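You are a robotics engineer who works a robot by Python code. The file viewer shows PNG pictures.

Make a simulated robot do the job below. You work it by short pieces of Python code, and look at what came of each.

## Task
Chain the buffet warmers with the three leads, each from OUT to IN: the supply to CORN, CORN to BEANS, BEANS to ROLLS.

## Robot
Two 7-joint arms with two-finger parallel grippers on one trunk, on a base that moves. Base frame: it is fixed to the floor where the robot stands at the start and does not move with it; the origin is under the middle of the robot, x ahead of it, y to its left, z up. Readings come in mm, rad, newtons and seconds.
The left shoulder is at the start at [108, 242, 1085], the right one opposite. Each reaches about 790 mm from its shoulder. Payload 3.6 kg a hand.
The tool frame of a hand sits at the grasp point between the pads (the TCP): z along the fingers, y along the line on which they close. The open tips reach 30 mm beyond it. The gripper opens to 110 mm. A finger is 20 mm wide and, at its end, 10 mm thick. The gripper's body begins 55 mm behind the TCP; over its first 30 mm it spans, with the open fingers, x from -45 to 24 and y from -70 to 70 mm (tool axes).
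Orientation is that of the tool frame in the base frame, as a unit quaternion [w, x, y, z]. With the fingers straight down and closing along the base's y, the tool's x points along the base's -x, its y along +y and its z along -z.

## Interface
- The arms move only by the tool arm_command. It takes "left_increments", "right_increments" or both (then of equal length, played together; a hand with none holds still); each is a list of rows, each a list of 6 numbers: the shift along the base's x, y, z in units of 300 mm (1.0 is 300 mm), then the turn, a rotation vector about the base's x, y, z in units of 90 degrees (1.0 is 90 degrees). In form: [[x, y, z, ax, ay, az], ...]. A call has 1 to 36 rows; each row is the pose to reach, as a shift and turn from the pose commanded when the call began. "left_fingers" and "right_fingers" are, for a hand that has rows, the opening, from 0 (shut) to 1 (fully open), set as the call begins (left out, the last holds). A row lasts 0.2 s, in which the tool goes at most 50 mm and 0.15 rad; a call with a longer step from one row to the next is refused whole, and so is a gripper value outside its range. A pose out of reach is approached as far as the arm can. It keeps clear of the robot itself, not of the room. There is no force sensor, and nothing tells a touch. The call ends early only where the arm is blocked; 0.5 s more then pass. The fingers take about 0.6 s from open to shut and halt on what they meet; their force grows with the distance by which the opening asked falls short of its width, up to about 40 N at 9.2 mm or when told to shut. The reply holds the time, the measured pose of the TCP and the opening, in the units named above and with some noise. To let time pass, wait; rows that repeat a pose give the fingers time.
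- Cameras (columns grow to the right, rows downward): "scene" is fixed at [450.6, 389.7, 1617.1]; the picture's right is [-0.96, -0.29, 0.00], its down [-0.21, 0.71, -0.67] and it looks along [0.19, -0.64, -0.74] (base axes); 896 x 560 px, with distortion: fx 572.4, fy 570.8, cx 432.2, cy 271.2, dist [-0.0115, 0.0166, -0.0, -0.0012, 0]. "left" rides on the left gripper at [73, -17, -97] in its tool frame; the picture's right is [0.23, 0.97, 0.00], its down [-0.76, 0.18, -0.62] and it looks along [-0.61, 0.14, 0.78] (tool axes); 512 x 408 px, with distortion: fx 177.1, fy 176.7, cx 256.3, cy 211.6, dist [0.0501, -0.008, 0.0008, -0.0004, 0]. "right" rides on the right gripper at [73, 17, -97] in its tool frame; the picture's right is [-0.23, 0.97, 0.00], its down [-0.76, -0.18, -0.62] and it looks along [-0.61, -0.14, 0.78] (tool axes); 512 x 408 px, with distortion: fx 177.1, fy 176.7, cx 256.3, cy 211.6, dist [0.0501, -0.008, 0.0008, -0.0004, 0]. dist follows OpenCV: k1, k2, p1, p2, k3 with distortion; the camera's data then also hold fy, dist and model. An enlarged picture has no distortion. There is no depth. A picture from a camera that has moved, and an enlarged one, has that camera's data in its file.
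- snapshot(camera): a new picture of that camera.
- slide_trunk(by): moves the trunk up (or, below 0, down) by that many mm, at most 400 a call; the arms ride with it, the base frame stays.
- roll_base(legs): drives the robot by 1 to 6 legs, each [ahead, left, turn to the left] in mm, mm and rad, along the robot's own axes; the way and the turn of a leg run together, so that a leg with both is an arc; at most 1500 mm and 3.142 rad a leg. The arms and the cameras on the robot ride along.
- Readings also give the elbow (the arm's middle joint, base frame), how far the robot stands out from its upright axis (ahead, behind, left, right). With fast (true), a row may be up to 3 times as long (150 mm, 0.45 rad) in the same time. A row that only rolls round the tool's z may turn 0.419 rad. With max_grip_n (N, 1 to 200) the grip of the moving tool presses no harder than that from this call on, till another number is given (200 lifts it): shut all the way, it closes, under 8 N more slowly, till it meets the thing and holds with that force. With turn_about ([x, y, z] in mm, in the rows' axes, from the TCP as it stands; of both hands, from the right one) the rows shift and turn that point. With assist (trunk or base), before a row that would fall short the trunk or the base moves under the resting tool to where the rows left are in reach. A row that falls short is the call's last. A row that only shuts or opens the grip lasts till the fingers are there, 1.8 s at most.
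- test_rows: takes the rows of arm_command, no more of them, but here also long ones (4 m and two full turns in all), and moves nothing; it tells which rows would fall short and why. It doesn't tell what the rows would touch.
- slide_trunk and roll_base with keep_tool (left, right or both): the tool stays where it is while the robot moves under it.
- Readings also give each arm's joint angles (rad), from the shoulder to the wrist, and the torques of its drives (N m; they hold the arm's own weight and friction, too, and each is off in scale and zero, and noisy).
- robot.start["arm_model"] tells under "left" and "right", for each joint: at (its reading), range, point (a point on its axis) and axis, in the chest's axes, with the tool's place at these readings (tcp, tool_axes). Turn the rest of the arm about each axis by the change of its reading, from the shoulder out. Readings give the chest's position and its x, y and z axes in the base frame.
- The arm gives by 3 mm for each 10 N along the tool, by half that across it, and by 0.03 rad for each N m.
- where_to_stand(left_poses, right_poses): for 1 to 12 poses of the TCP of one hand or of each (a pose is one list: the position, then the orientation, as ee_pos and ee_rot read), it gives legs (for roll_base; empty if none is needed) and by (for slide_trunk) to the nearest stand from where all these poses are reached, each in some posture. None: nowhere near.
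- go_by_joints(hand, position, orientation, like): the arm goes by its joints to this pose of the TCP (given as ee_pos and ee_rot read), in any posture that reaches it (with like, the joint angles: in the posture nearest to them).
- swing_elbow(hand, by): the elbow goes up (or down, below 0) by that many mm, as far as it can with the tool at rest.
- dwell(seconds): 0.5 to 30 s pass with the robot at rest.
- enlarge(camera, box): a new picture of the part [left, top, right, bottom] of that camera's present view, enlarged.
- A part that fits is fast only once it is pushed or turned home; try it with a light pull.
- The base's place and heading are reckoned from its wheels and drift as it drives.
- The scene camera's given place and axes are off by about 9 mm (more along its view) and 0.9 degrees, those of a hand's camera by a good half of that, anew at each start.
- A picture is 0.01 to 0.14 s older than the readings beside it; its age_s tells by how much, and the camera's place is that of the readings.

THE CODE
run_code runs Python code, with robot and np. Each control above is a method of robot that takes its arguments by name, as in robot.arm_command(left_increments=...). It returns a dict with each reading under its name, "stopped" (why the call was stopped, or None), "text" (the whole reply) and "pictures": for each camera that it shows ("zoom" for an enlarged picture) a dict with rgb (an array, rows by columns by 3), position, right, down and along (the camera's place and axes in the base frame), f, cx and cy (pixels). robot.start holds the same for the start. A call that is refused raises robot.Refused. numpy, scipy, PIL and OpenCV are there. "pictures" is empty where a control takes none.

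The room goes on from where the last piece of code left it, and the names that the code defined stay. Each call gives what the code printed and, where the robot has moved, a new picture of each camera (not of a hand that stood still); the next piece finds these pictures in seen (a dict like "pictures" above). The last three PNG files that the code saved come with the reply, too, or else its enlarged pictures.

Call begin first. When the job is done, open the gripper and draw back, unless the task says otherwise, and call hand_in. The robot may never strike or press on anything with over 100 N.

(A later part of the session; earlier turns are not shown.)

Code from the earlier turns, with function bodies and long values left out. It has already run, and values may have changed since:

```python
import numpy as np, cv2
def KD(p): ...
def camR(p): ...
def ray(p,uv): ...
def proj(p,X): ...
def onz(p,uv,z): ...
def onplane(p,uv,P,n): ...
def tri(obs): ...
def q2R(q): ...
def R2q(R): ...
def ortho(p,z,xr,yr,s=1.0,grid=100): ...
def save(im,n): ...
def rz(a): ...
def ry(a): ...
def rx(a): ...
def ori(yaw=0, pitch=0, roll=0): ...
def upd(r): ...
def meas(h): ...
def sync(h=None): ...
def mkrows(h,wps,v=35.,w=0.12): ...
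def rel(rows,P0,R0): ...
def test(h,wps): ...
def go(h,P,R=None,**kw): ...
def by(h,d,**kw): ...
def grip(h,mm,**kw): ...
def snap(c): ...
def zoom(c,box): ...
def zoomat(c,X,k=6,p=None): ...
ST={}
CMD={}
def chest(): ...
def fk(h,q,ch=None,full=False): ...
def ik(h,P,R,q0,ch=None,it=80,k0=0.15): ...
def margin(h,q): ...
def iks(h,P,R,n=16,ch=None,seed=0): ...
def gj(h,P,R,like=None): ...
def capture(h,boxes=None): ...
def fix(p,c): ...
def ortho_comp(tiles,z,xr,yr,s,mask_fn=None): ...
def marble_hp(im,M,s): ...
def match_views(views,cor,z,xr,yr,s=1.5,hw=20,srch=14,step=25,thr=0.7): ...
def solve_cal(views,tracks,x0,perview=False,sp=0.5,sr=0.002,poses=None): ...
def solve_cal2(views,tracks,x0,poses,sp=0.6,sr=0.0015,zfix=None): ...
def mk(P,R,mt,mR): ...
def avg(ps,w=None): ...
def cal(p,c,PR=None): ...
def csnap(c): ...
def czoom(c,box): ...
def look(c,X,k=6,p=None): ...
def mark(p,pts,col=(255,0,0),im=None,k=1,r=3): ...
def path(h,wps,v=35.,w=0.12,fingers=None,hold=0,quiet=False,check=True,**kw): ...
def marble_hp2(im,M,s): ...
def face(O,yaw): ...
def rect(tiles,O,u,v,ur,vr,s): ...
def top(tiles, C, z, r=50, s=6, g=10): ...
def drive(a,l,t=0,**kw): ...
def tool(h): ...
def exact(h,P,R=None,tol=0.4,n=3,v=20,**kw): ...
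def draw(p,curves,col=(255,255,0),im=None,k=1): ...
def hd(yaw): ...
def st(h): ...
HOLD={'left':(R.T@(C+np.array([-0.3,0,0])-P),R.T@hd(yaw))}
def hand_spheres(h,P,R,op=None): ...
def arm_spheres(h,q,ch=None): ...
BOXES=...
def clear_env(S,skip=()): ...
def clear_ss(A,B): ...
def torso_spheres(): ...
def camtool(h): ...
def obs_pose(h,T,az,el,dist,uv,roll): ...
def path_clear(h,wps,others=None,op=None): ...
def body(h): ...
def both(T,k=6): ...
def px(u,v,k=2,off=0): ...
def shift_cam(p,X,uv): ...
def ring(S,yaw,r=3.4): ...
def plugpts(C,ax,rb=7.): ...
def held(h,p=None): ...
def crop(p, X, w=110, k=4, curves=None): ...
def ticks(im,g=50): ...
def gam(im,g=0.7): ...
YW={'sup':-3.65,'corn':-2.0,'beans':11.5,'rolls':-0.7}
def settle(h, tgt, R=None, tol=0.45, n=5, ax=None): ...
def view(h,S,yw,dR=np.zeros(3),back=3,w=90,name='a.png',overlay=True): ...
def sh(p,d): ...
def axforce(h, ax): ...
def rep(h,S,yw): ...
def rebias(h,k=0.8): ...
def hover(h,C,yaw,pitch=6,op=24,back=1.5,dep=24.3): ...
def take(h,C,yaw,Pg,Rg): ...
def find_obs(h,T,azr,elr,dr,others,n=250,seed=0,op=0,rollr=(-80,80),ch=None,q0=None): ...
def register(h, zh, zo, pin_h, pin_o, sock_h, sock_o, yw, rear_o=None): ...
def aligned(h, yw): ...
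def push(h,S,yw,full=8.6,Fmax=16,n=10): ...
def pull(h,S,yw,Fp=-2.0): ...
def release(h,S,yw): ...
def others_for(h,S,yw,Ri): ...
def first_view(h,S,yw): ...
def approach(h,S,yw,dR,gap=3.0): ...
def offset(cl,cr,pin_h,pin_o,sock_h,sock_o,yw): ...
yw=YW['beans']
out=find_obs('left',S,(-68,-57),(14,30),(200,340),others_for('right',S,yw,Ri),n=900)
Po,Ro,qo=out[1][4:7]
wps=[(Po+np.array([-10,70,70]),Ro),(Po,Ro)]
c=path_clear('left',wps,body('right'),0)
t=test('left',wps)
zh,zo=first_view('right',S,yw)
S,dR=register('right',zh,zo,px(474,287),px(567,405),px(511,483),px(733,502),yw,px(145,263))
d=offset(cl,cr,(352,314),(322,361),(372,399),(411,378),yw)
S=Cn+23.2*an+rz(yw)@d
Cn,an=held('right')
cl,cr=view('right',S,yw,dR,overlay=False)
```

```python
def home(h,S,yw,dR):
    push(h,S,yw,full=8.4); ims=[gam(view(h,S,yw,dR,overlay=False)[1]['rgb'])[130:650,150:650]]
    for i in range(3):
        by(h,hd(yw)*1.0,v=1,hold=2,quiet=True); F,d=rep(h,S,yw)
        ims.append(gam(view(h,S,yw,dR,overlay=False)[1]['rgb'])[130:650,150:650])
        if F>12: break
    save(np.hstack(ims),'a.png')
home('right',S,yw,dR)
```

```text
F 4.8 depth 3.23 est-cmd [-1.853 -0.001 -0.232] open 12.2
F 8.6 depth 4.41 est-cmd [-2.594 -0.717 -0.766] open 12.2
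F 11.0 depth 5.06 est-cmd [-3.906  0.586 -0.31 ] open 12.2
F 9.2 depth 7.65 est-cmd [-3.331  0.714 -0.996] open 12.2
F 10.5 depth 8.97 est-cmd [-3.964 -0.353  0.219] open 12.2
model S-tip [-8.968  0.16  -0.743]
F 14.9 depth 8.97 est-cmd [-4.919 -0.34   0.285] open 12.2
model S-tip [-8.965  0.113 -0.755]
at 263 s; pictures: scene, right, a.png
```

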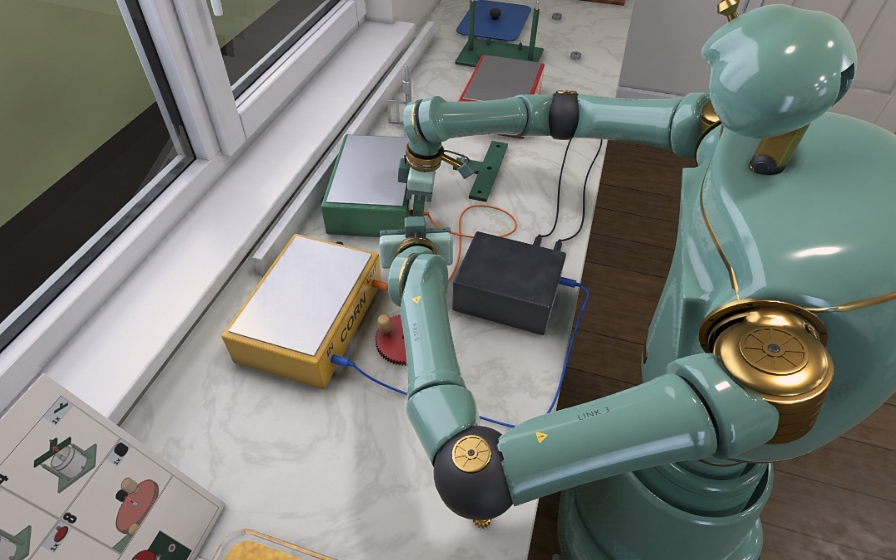

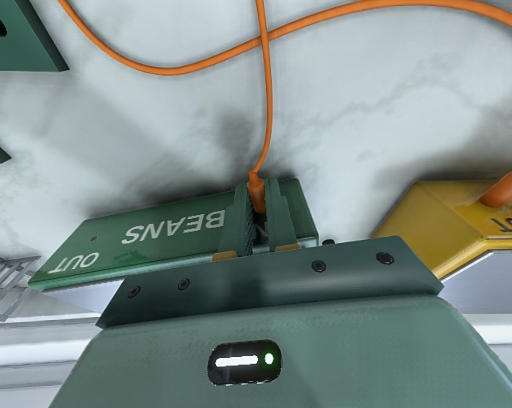

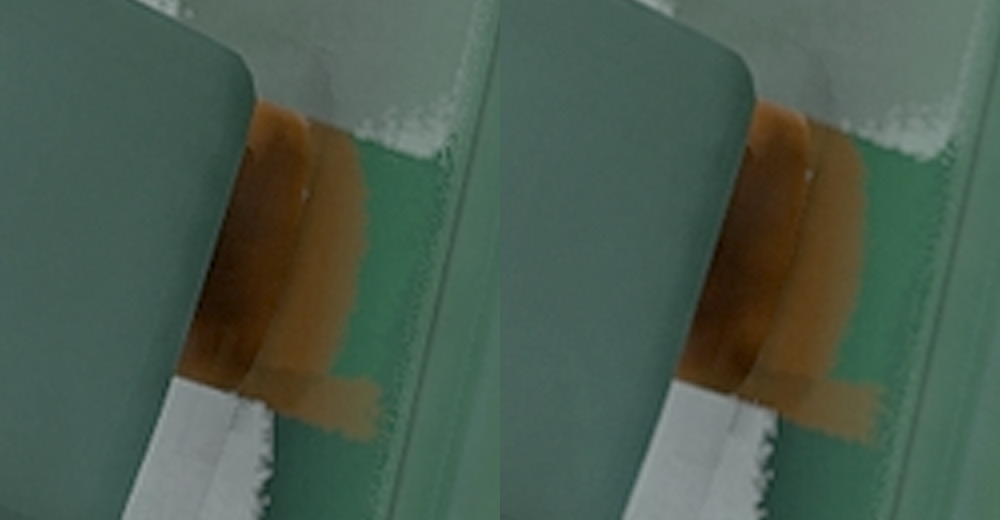

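```python
pull('right',S,yw)
c2=view('right',S,yw,dR,overlay=False)[1]
release('right',S,yw)
zo=look('left',S-hd(yw)*15,5); save(np.hstack([cv2.resize(gam(c2['rgb']),(410,410)),gam(zo['rgb'])[:410]]),'a.png')
BOXES['orangeplug2']=(725,-460,11.5,30,9,800,850)
wps=[(CMD['left'][0]+np.array([-20,120,90]),None)]
print(path_clear('left',wps,body('right'))); path('left',wps,v=25)
wps=[(np.array([600,-490,975]),ori(50,6)),(np.array([492,-485,915]),ori(87,6))]
print(path_clear('right',wps,body('left')),test('right',wps+[(np.array([492,-478,831]),ori(87,6)),(np.array([450,-476,831]),ori(87,6))])); path('right',wps,v=25,hold=3,fingers=23/110)
print(ST['right_joint angles'])
z=look('right',(470,-475,807),3); save(top([z],(470,-480),807,r=50,s=8),'b.png')
```

```text
F 9.3 depth 8.98 est-cmd [-3.465 -0.305  0.207] open 12.2
F 5.1 depth 9.73 est-cmd [-1.354 -0.498 -0.043] open 12.2
F 3.2 depth 9.69 est-cmd [-0.732 -0.509 -0.058] open 12.2
F 4.0 depth 9.69 est-cmd [-0.031 -0.503 -0.058] open 12.2
F 0.1 depth 9.20 est-cmd [ 0.15  -0.742 -0.178] open 12.2
F -3.5 depth 9.50 est-cmd [ 1.04  -0.21  -0.387] open 12.2
model S-tip [-9.504  0.105 -0.512]
F -2.2 depth 9.49 est-cmd [-0.509 -0.214 -0.394] open 12.2
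right at [ 719.9 -461.4  957.6] err [-1.385 -1.26  -2.086] rot err [0.001 0.001 0.004] open 28.2 t 271.6
((57.21712701433033, 'handle'), 103.15217101894896)
left at [ 672.6 -180.2 1037. ] err [ 0.991 -1.583  1.536] rot err [-0.001  0.002 -0.004] open 0.0 t 273.4
((61.54215760143896, 'beans'), 179.15825424127357) every row is in reach
right at [ 492.2 -485.4  915.1] err [ 0.2 -0.4  0.1] rot err [-0.001  0.004  0.002] open 23.2 t 276.4
[1.239, 0.934, -0.862, 2.402, 2.417, -2.372, 0.71]
at 276 s; pictures: scene, right, left, a.png, b.png
```

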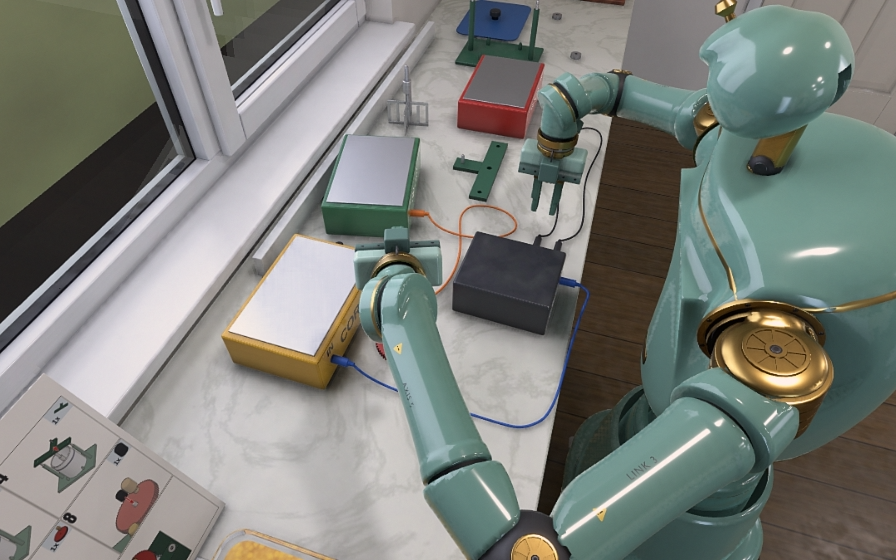

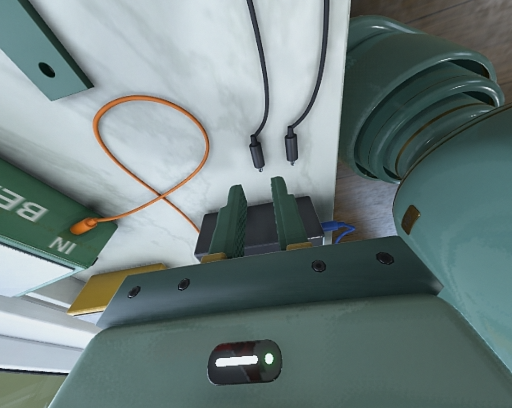

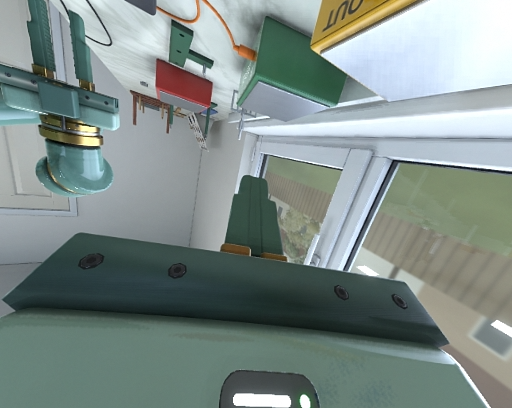

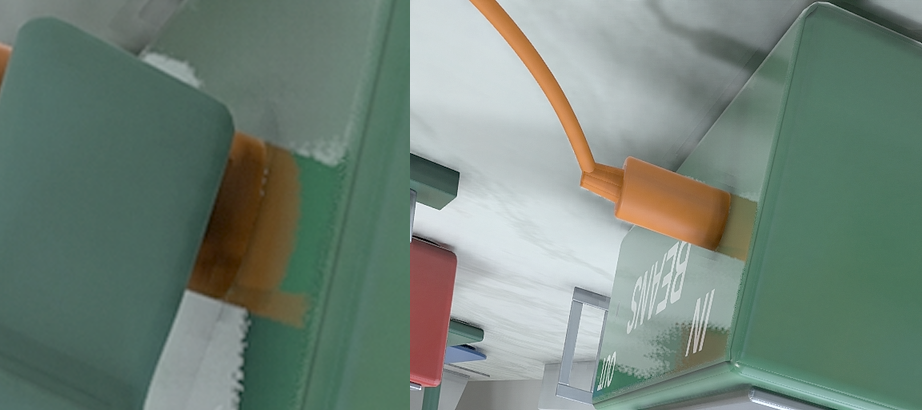

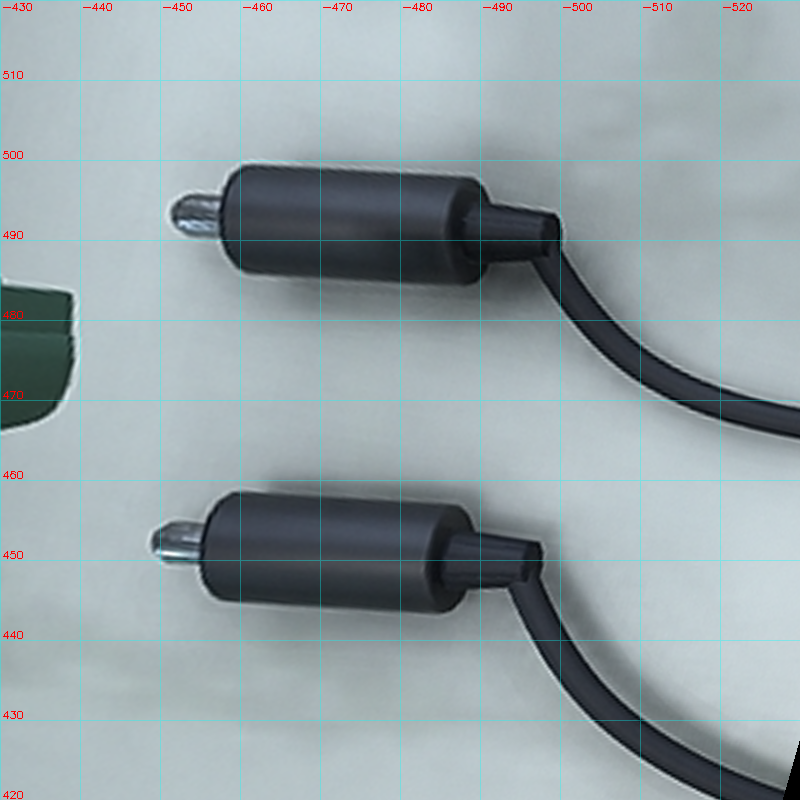

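```python
C=np.array([491.9,-475.0,807]); yaw=87.1
Pg,Rg,z=hover('right',C,yaw,op=23)
save(gam(draw(z,plugpts(C,hd(yaw)),k=2)),'a.png')
```

```text
right at [ 492.  -481.4  847.2] err [ 0.394 -0.59  -0.874] rot err [-0.001  0.004 -0.   ] open 23.2 t 277.9
cmd [ 491.606 -480.81   848.074] read-cmd [ 0.394 -0.59  -0.874] est-cmd [ 0.606 -0.265 -0.746] rot [-0.763  3.355  0.587] ch [199.5, -276.8, 1096.6]
at 278 s; pictures: scene, right, a.png
```

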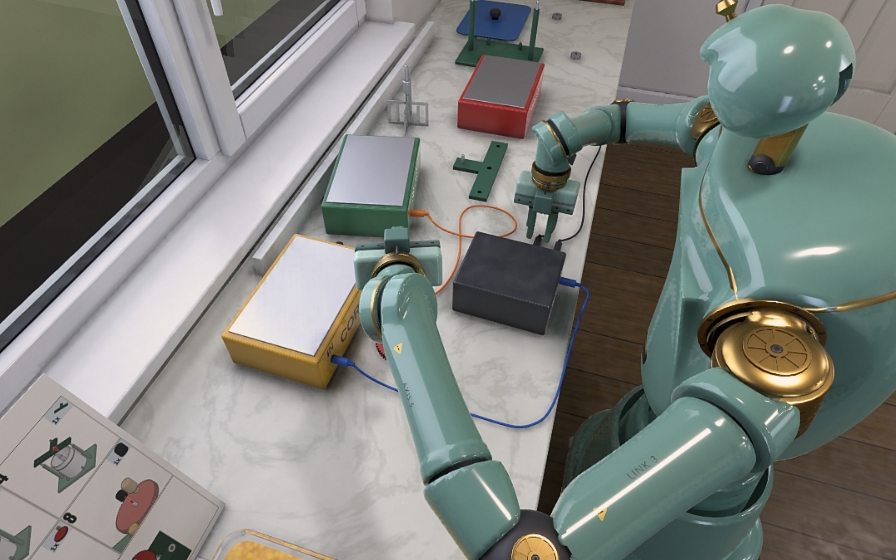

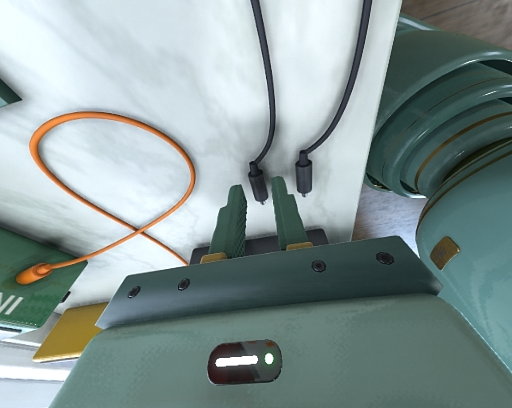

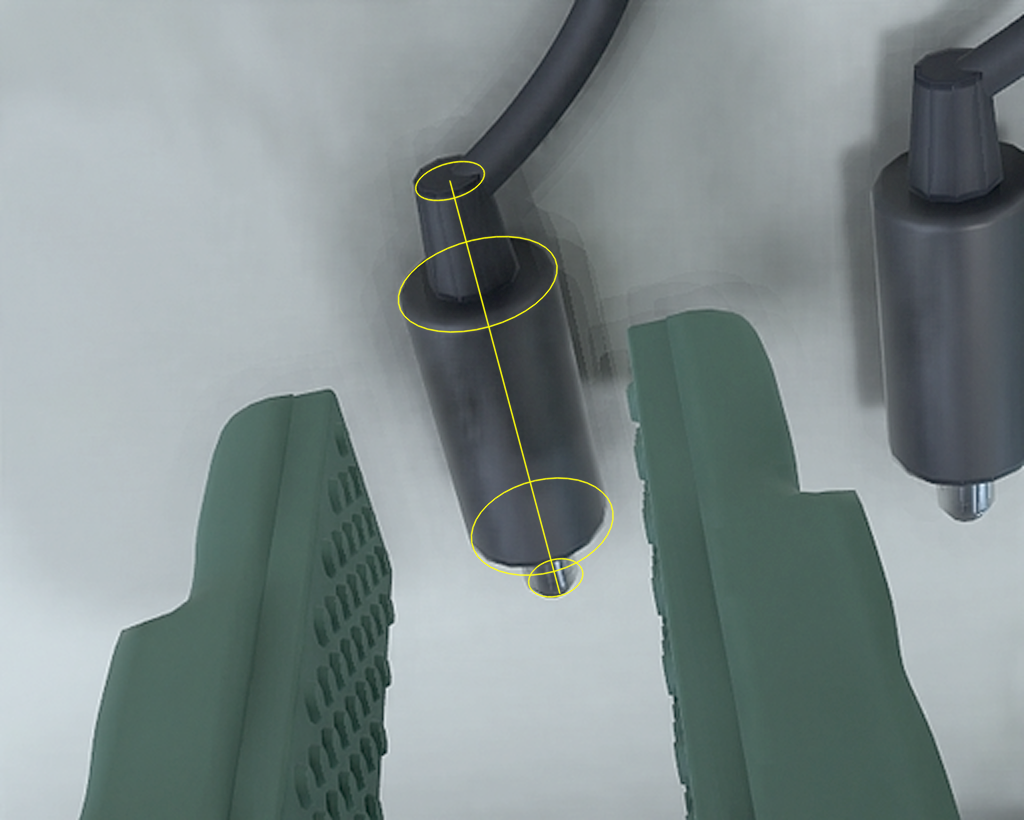

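```python
C=C-hd(yaw)*0.5; Pg=Pg-hd(yaw)*0.5
z0,z1=take('right',C,yaw,Pg,Rg)
S=np.array([784.2,-622.8,839.5]); yw=YW['beans']; Ri=ori(yw,6)
Ppre=S-hd(yw)*(23.2+22)-Ri@HOLD['right'][0]
wps=[(np.array([493,-485,890]),Rg),(np.array([520,-530,975]),ori(80,6)),(np.array([620,-575,995]),ori(50,6)),(np.array([715,-625,955]),ori(20,6)),(Ppre+[-3,0,20],Ri),(Ppre,Ri)]
print(path_clear('right',wps,body('left'),13),test('right',wps))
path('right',wps[:4],v=12,w=0.07,hold=2)
z2=look('right',held('right')[0]+hd(yw)*10,4)
save(gam(np.hstack([draw(z0,plugpts(C,hd(yaw))),draw(z1,plugpts(*held('right',z1))),draw(z2,plugpts(*held('right',z2)))])),'a.png')
```

```text
pre [-1.787  0.72  -0.349] [13.51, 3.84, 6.88, 2.25, -0.02, 0.05, 0.05]
right at [ 490.9 -478.9  830.4] err [ 0.037  0.307 -1.07 ] rot err [-0.001  0.004 -0.   ] open 12.3 t 281.6
(array([-1.033,  0.   , 24.208]), array([-0.995,  0.   ,  0.103]))
((14.211763481592577, 'table'), 254.91089725732974) every row is in reach
right at [ 715.6 -624.2  953.5] err [ 0.6  0.8 -1.5] rot err [-0.001  0.001  0.003] open 12.3 t 288.9
at 289 s; pictures: scene, right, a.png
```

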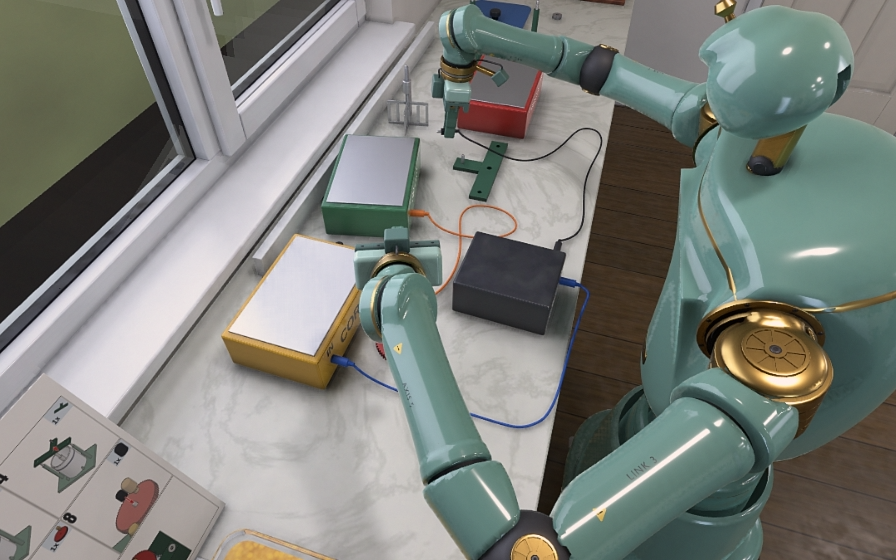

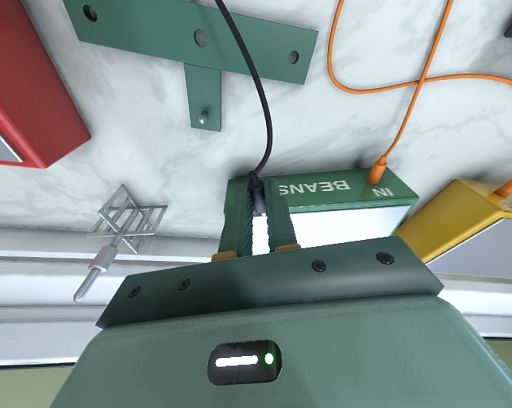

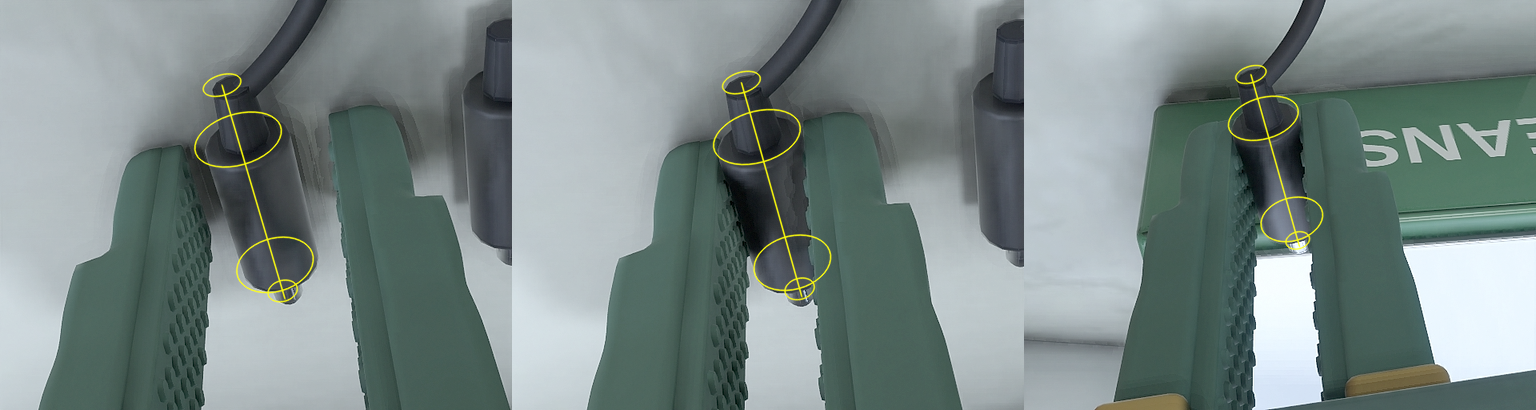

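```python
path('right',wps[4:],v=10,w=0.07,hold=2); print(ST['right_joint angles'])
out=find_obs('left',S,(-68,-57),(14,30),(200,340),others_for('right',S,yw,Ri),n=900); print(ST['left_joint angles'])
```

```text
right at [ 736.2 -633.1  863.8] err [-0.221 -0.579  0.332] rot err [-0.    -0.004  0.006] open 12.3 t 291.6
[1.393, 0.785, -0.972, 1.311, 1.862, -2.032, 0.871]
q at insert [ 1.516  0.699 -1.12   1.11   1.865 -1.934  0.766] 2.2737367544323206e-13
score -0.73 clear 45 margin 0.45 [-68.  15. 316. 305. 100.  35.] [ 667.619 -456.949  944.606] [ 1.283  0.045 -1.05   1.435  1.504 -0.952 -0.603]
score -0.80 clear 51 margin 0.40 [-68.  17. 289. 214.  96.  42.] [ 707.057 -478.144  957.087] [ 1.319 -0.004 -1.206  1.444  0.657 -0.718 -0.076]
score -0.83 clear 45 margin 0.41 [-68.  16. 317. 294. 139.  41.] [ 673.565 -460.098  926.276] [ 1.368  0.013 -1.15   1.414  1.361 -1.066 -0.405]
score -0.85 clear 46 margin 0.41 [-67.  18. 313. 326. 106.  50.] [ 648.378 -466.014  932.629] [ 1.351  0.01  -1.121  1.437  1.498 -1.104 -0.673]
[1.646, 0.955, -1.319, 1.92, 2.176, -0.644, -0.353]
at 292 s; pictures: scene, right
```

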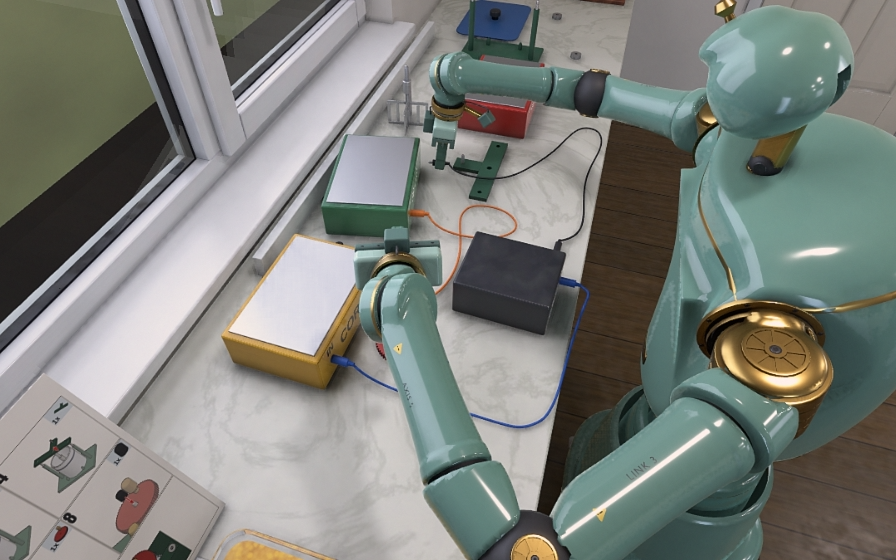

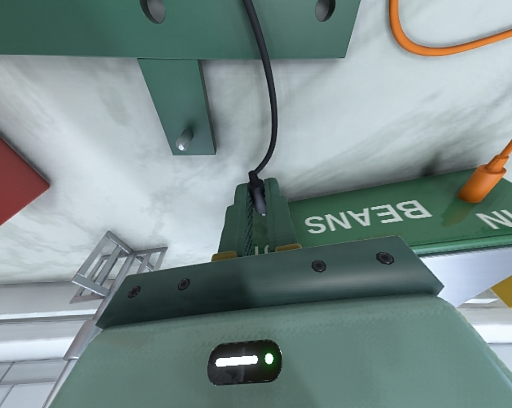

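```python
Po,Ro,qo=out[0][4:7]
wps=[(Po+np.array([-10,70,70]),Ro),(Po,Ro)]
c=path_clear('left',wps,body('right'),0); t=test('left',wps); print(c,t)
assert c[0][0]>25 and c[1]>25
path('left',wps,v=25); upd(robot.dwell(seconds=1))
zh,zo=first_view('right',S,yw)
```

```text
((44.847301656349174, 'sup'), 81.93046404203989) every row is in reach
left at [ 668.4 -456.2  943.3] err [ 0.781  0.749 -1.306] rot err [-0.003  0.001 -0.003] open 0.0 t 294.7
model px (2x): pin_h [480.659 312.237] pin_o [556.55  393.648] rear_o [208.229 509.386] S_h [536.954 506.819] S_o [755.794 324.718]
at 296 s; pictures: scene, left, a.png
```

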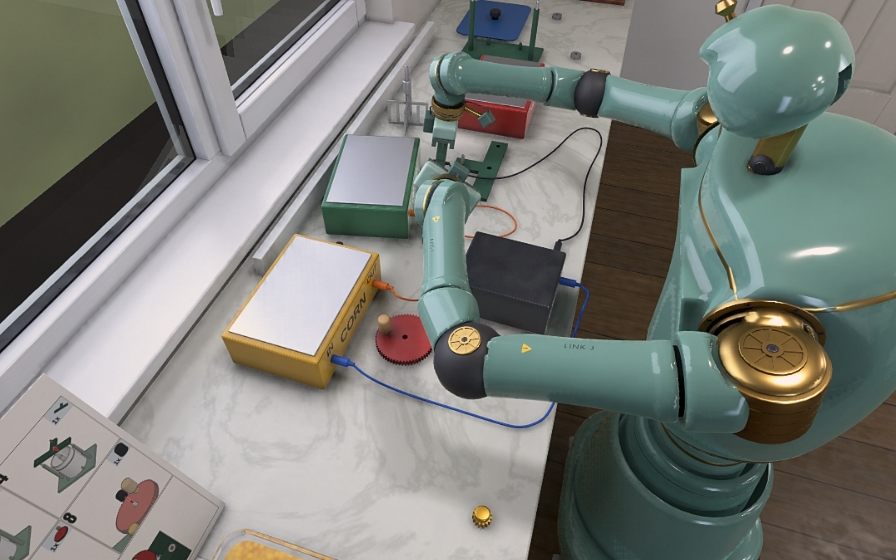

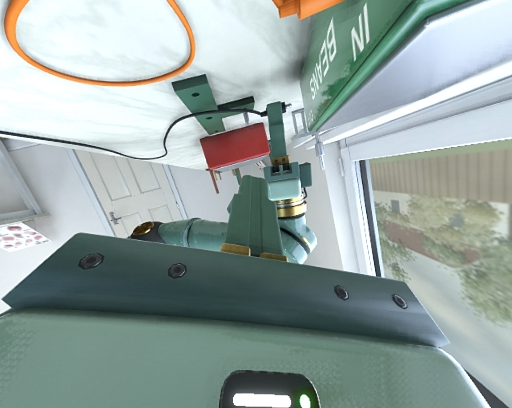

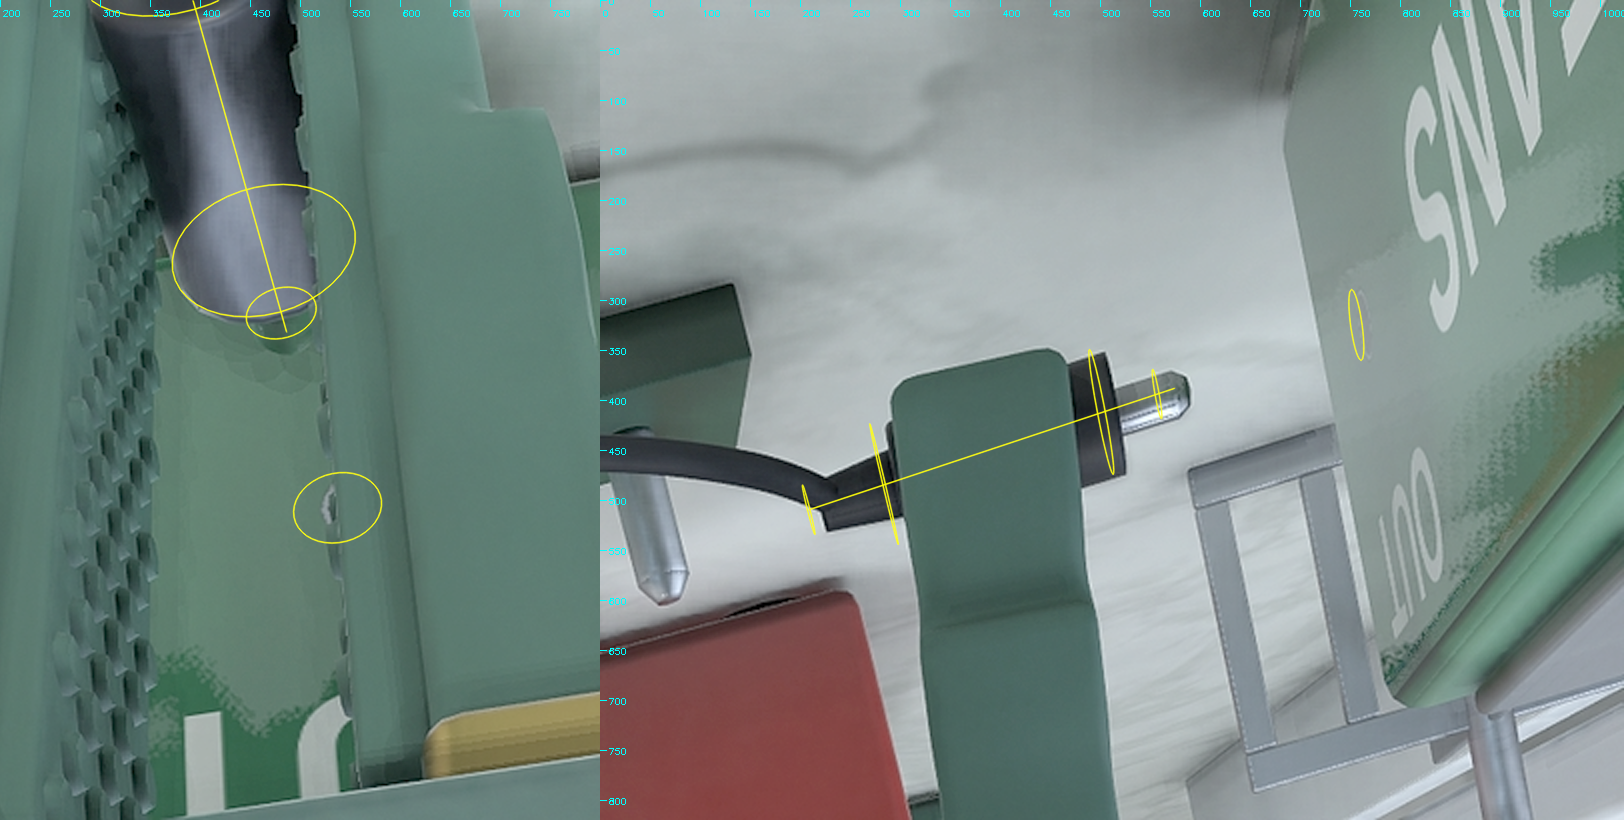

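```python
S,dR=register('right',zh,zo,px(485,319),px(574,395),px(565,501),px(764,324),yw,px(221,506))
cl,cr=approach('right',S,yw,dR,gap=4)
def enh(im):
    lab=cv2.cvtColor(im,cv2.COLOR_RGB2LAB); lab[...,0]=cv2.createCLAHE(6,(4,4)).apply(lab[...,0]); return cv2.cvtColor(lab,cv2.COLOR_LAB2RGB)
save(np.hstack([ticks(enh(c['rgb'])) for c in (cl,cr)]),'b.png')
```

```text
len 45.3286607435244
res [0.7, 0.7] [0.55, 0.55] S [ 783.396 -620.428  839.426] S-tip [20.964  2.512 -0.043] axis pitch 1.1528618375780753 yaw 11.77620487779044 HOLD (array([-2.013,  0.152, 24.855]), array([-0.996, -0.   ,  0.088]))
right at [ 750.7 -627.1  864.4] err [0.986 0.327 0.395] rot err [-0.002 -0.002  0.004] open 12.3 t 296.7
right settled after 4 err [-0.257  0.12   0.788] cmd-tgt [ 0.569 -0.235  0.124]
model S-tip [ 4.267 -0.286 -0.745]
at 301 s; pictures: scene, right, a.png, b.png
```

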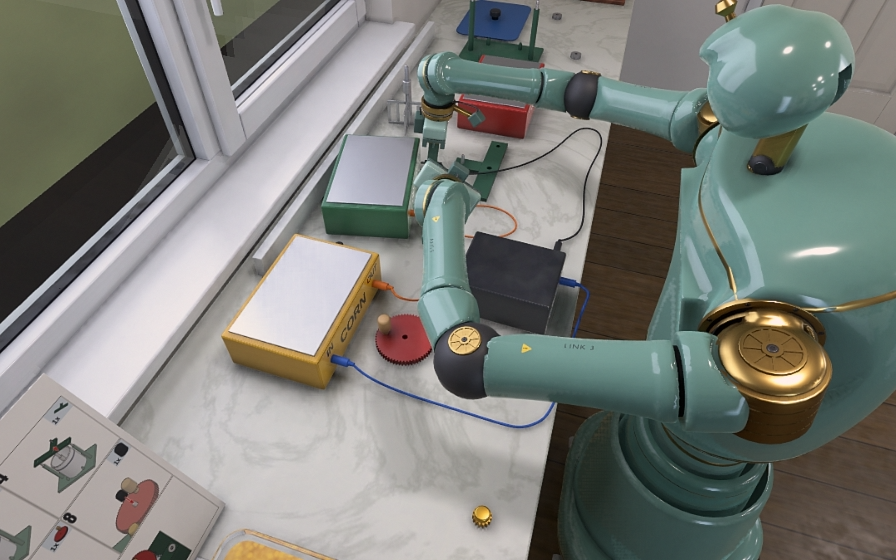

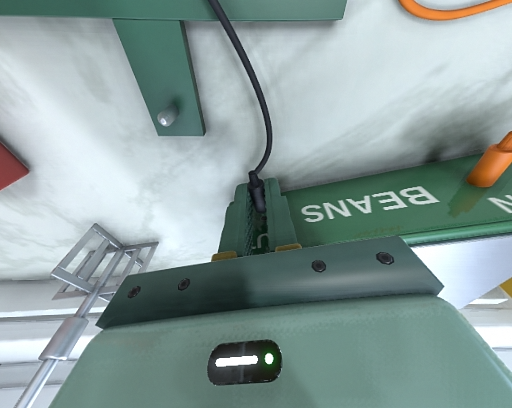

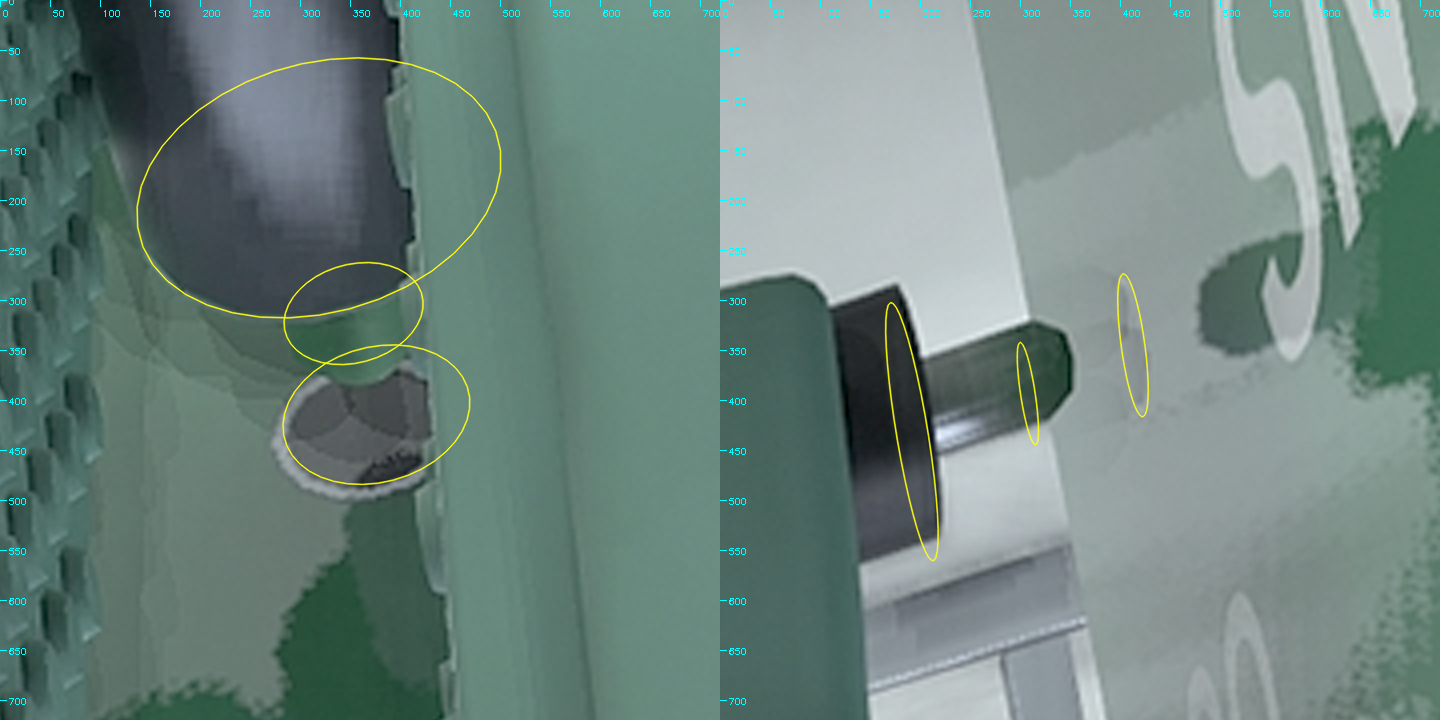

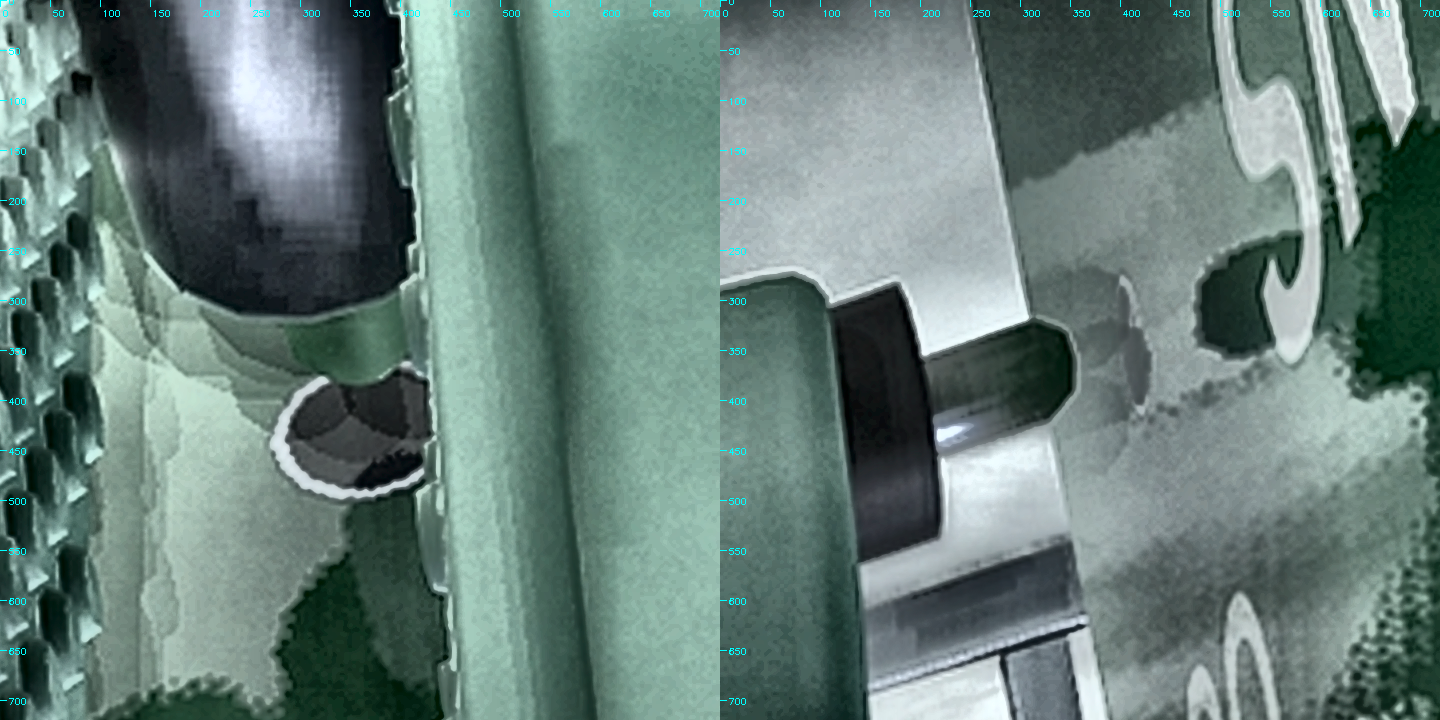

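```python
d=offset(cl,cr,(354,314),(318,371),(364,431),(413,346),yw)
Cn,an=held('right'); S=Cn+23.2*an+rz(yw)@d
by('right',rz(yw)@np.array([2.0,d[1],d[2]]),v=2,hold=3,quiet=True); Cn,an=held('right'); print(rz(yw).T@(S-Cn-23.2*an))
by('right',hd(yw)*5,v=1.5,hold=2,quiet=True); rep('right',S,yw)
cl,cr=view('right',S,yw,dR,overlay=False)
```

```text
res [0.08, 0.08] [0.31, 0.31] socket - tip [ 3.692 -0.765  0.331]
[ 1.068 -0.357 -0.336]
F 4.3 depth 3.65 est-cmd [-0.338  2.096 -0.79 ] open 12.3
model S-tip [-3.651 -1.641  1.517]
at 304 s; pictures: scene, right, a.png
```

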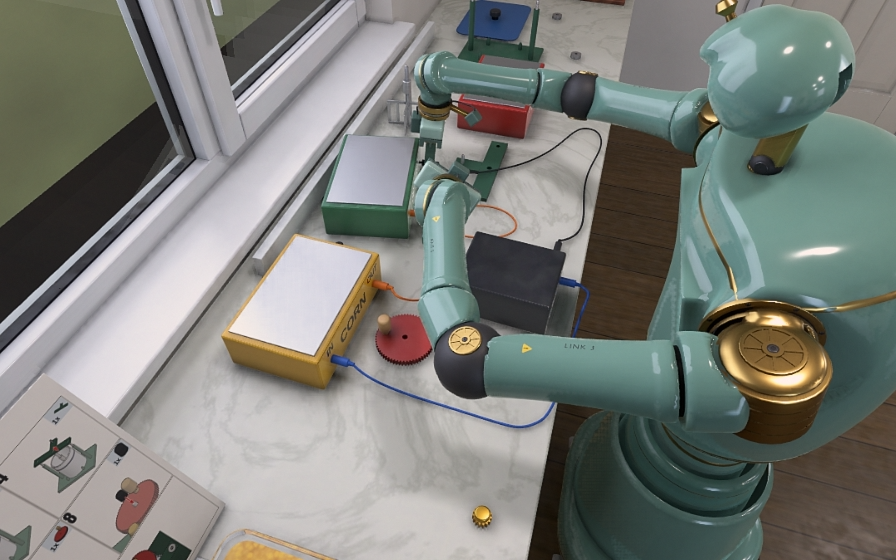

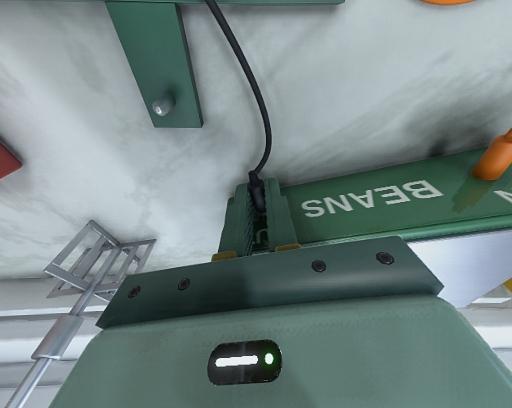

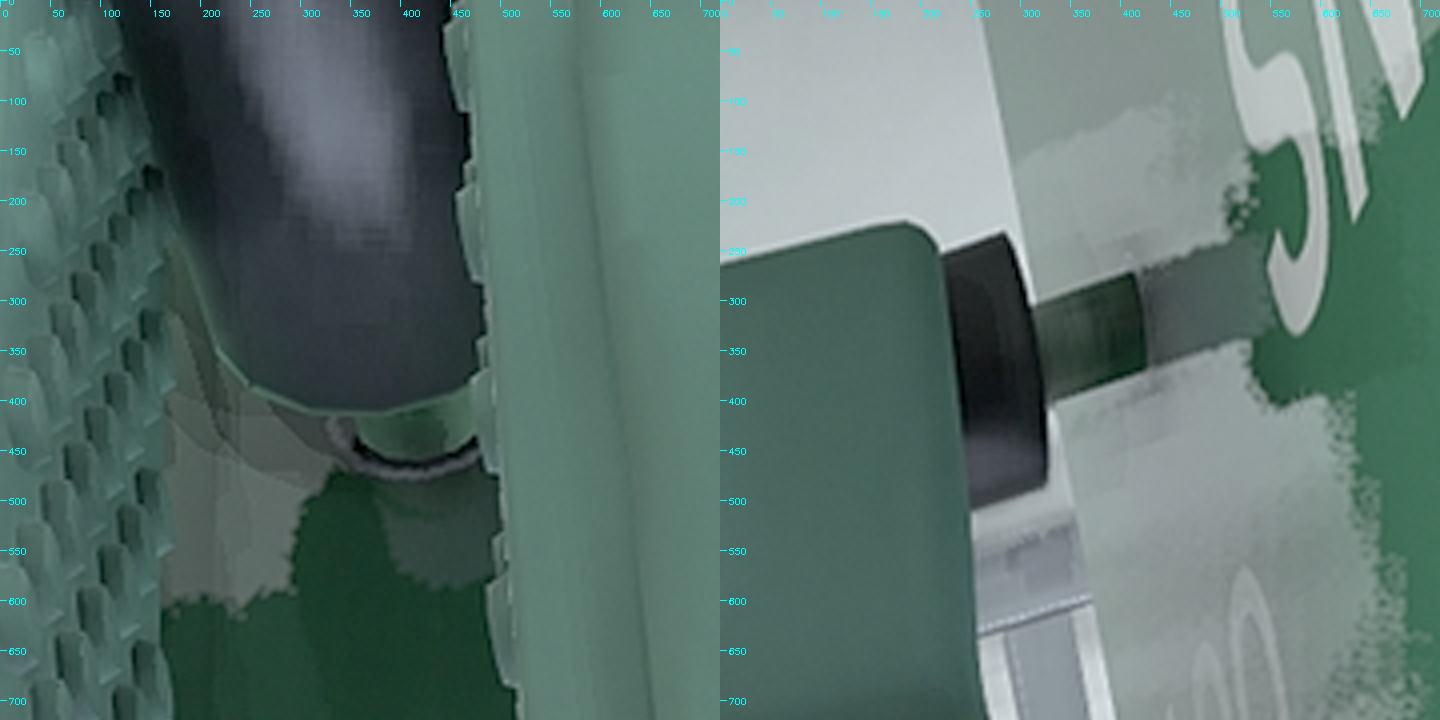

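```python
home('right',S,yw,dR)
```

```text
F 6.9 depth 3.86 est-cmd [-2.07   0.739 -0.089] open 12.3
F 9.9 depth 5.31 est-cmd [-2.564  0.597 -0.936] open 12.3
F 10.2 depth 8.60 est-cmd [-1.29   1.604 -0.033] open 12.3
model S-tip [-8.602 -1.152  0.867]
F 9.9 depth 8.51 est-cmd [-2.375  0.849  0.036] open 12.3
model S-tip [-8.511 -0.383  0.805]
F 9.9 depth 9.96 est-cmd [-1.917  0.491 -0.64 ] open 12.3
model S-tip [-9.957 -0.028  1.494]
F 10.9 depth 9.55 est-cmd [-3.345  0.505  0.032] open 12.3
model S-tip [-9.546 -0.019  0.803]
at 308 s; pictures: scene, right, a.png
```

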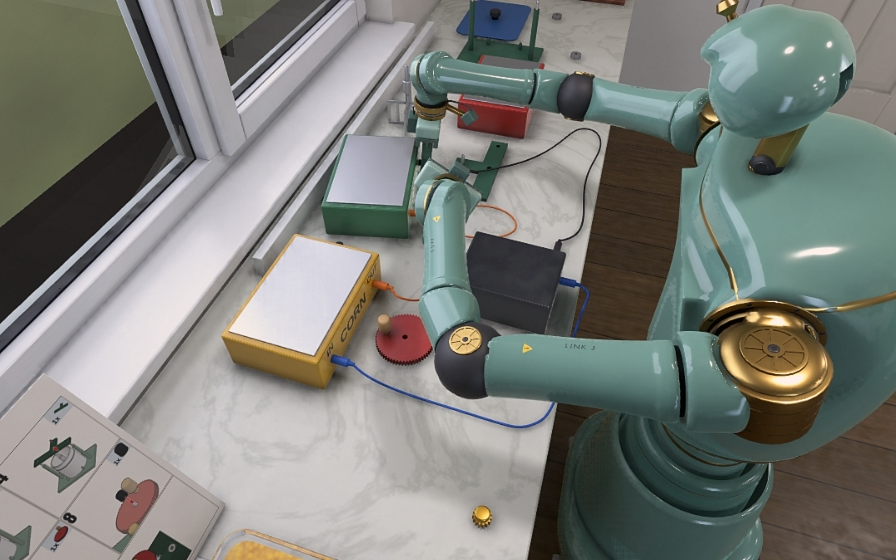

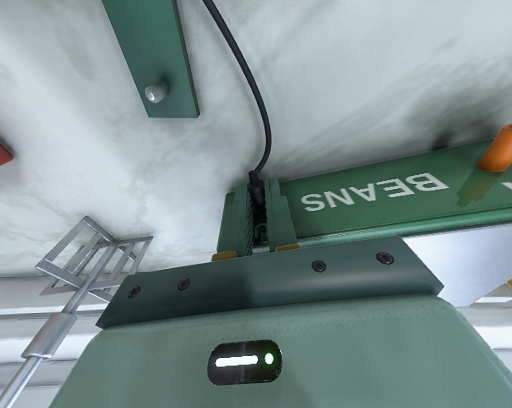

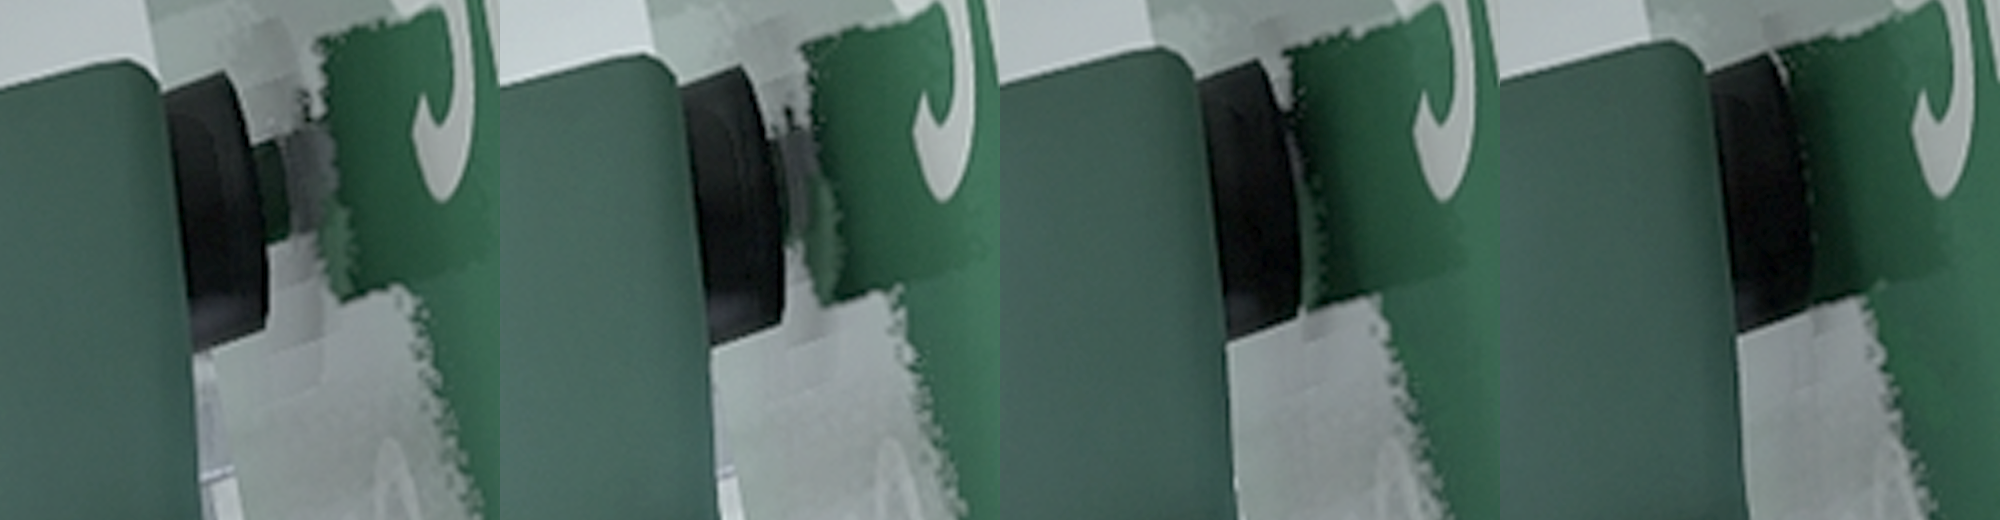

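```python
by('right',hd(yw)*1.0,v=1,hold=2,quiet=True); F,d=rep('right',S,yw)
if F<12: by('right',hd(yw)*0.7,v=1,hold=2,quiet=True); F,d=rep('right',S,yw)
c1=view('right',S,yw,dR,overlay=False)[1]
pull('right',S,yw)
c2=view('right',S,yw,dR,overlay=False)[1]
release('right',S,yw)
zo=look('left',S-hd(yw)*15,6); save(np.hstack([cv2.resize(gam(c['rgb'][130:650,150:670]),(410,410)) for c in (c1,c2)]+[gam(zo['rgb'])[:410]]),'a.png')
BOXES['blackplug']=(758,-626,11.5,30,9,800,850)
wps=[(CMD['left'][0]+np.array([-20,140,90]),None)]
print(path_clear('left',wps,body('right'))); path('left',wps,v=25)
wps=[(np.array([620,-580,985]),ori(50,6)),(np.array([470,-500,930]),ori(87,6))]
print(path_clear('right',wps,body('left')),test('right',wps+[(np.array([452,-476,900]),ori(87,6)),(np.array([450,-476,831]),ori(87,6))]))
```

```text
F 12.4 depth 9.34 est-cmd [-4.481  0.757 -0.977] open 12.3
model S-tip [-9.343 -0.352  1.886]
F 9.4 depth 9.40 est-cmd [-2.973  0.741 -0.972] open 12.3
F 5.5 depth 9.67 est-cmd [-1.272  1.25  -0.489] open 12.3
F 2.5 depth 10.07 est-cmd [-0.25   0.247 -0.381] open 12.3
F -1.3 depth 9.98 est-cmd [ 0.291  1.004 -0.701] open 12.3
F -5.2 depth 9.92 est-cmd [ 0.853  0.748 -0.57 ] open 12.3
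model S-tip [-9.918 -0.279  1.1  ]
F 0.4 depth 9.48 est-cmd [-1.062  0.733 -0.925] open 12.3
right at [ 756.9 -626.7  960.7] err [1.075 0.616 1.24 ] rot err [0.001 0.002 0.006] open 28.0 t 317.3
((47.569695997485965, 'sup'), 124.75977462208371)
left at [ 648.6 -314.8 1032.6] err [ 0.981  2.149 -2.006] rot err [-0.004  0.003 -0.001] open 0.0 t 319.2
((62.11890525432976, 'beans'), 157.33218590036316) right hand would fall short: row 3, 4 (row 3: joint 4 at its end (1 is at the shoulder); short by 22.0 mm and 0.0 rad; another posture of the arm reaches the last pose; with assist the robot looks for a place from which the rows are in reach)
at 319 s; pictures: scene, right, left, a.png
```

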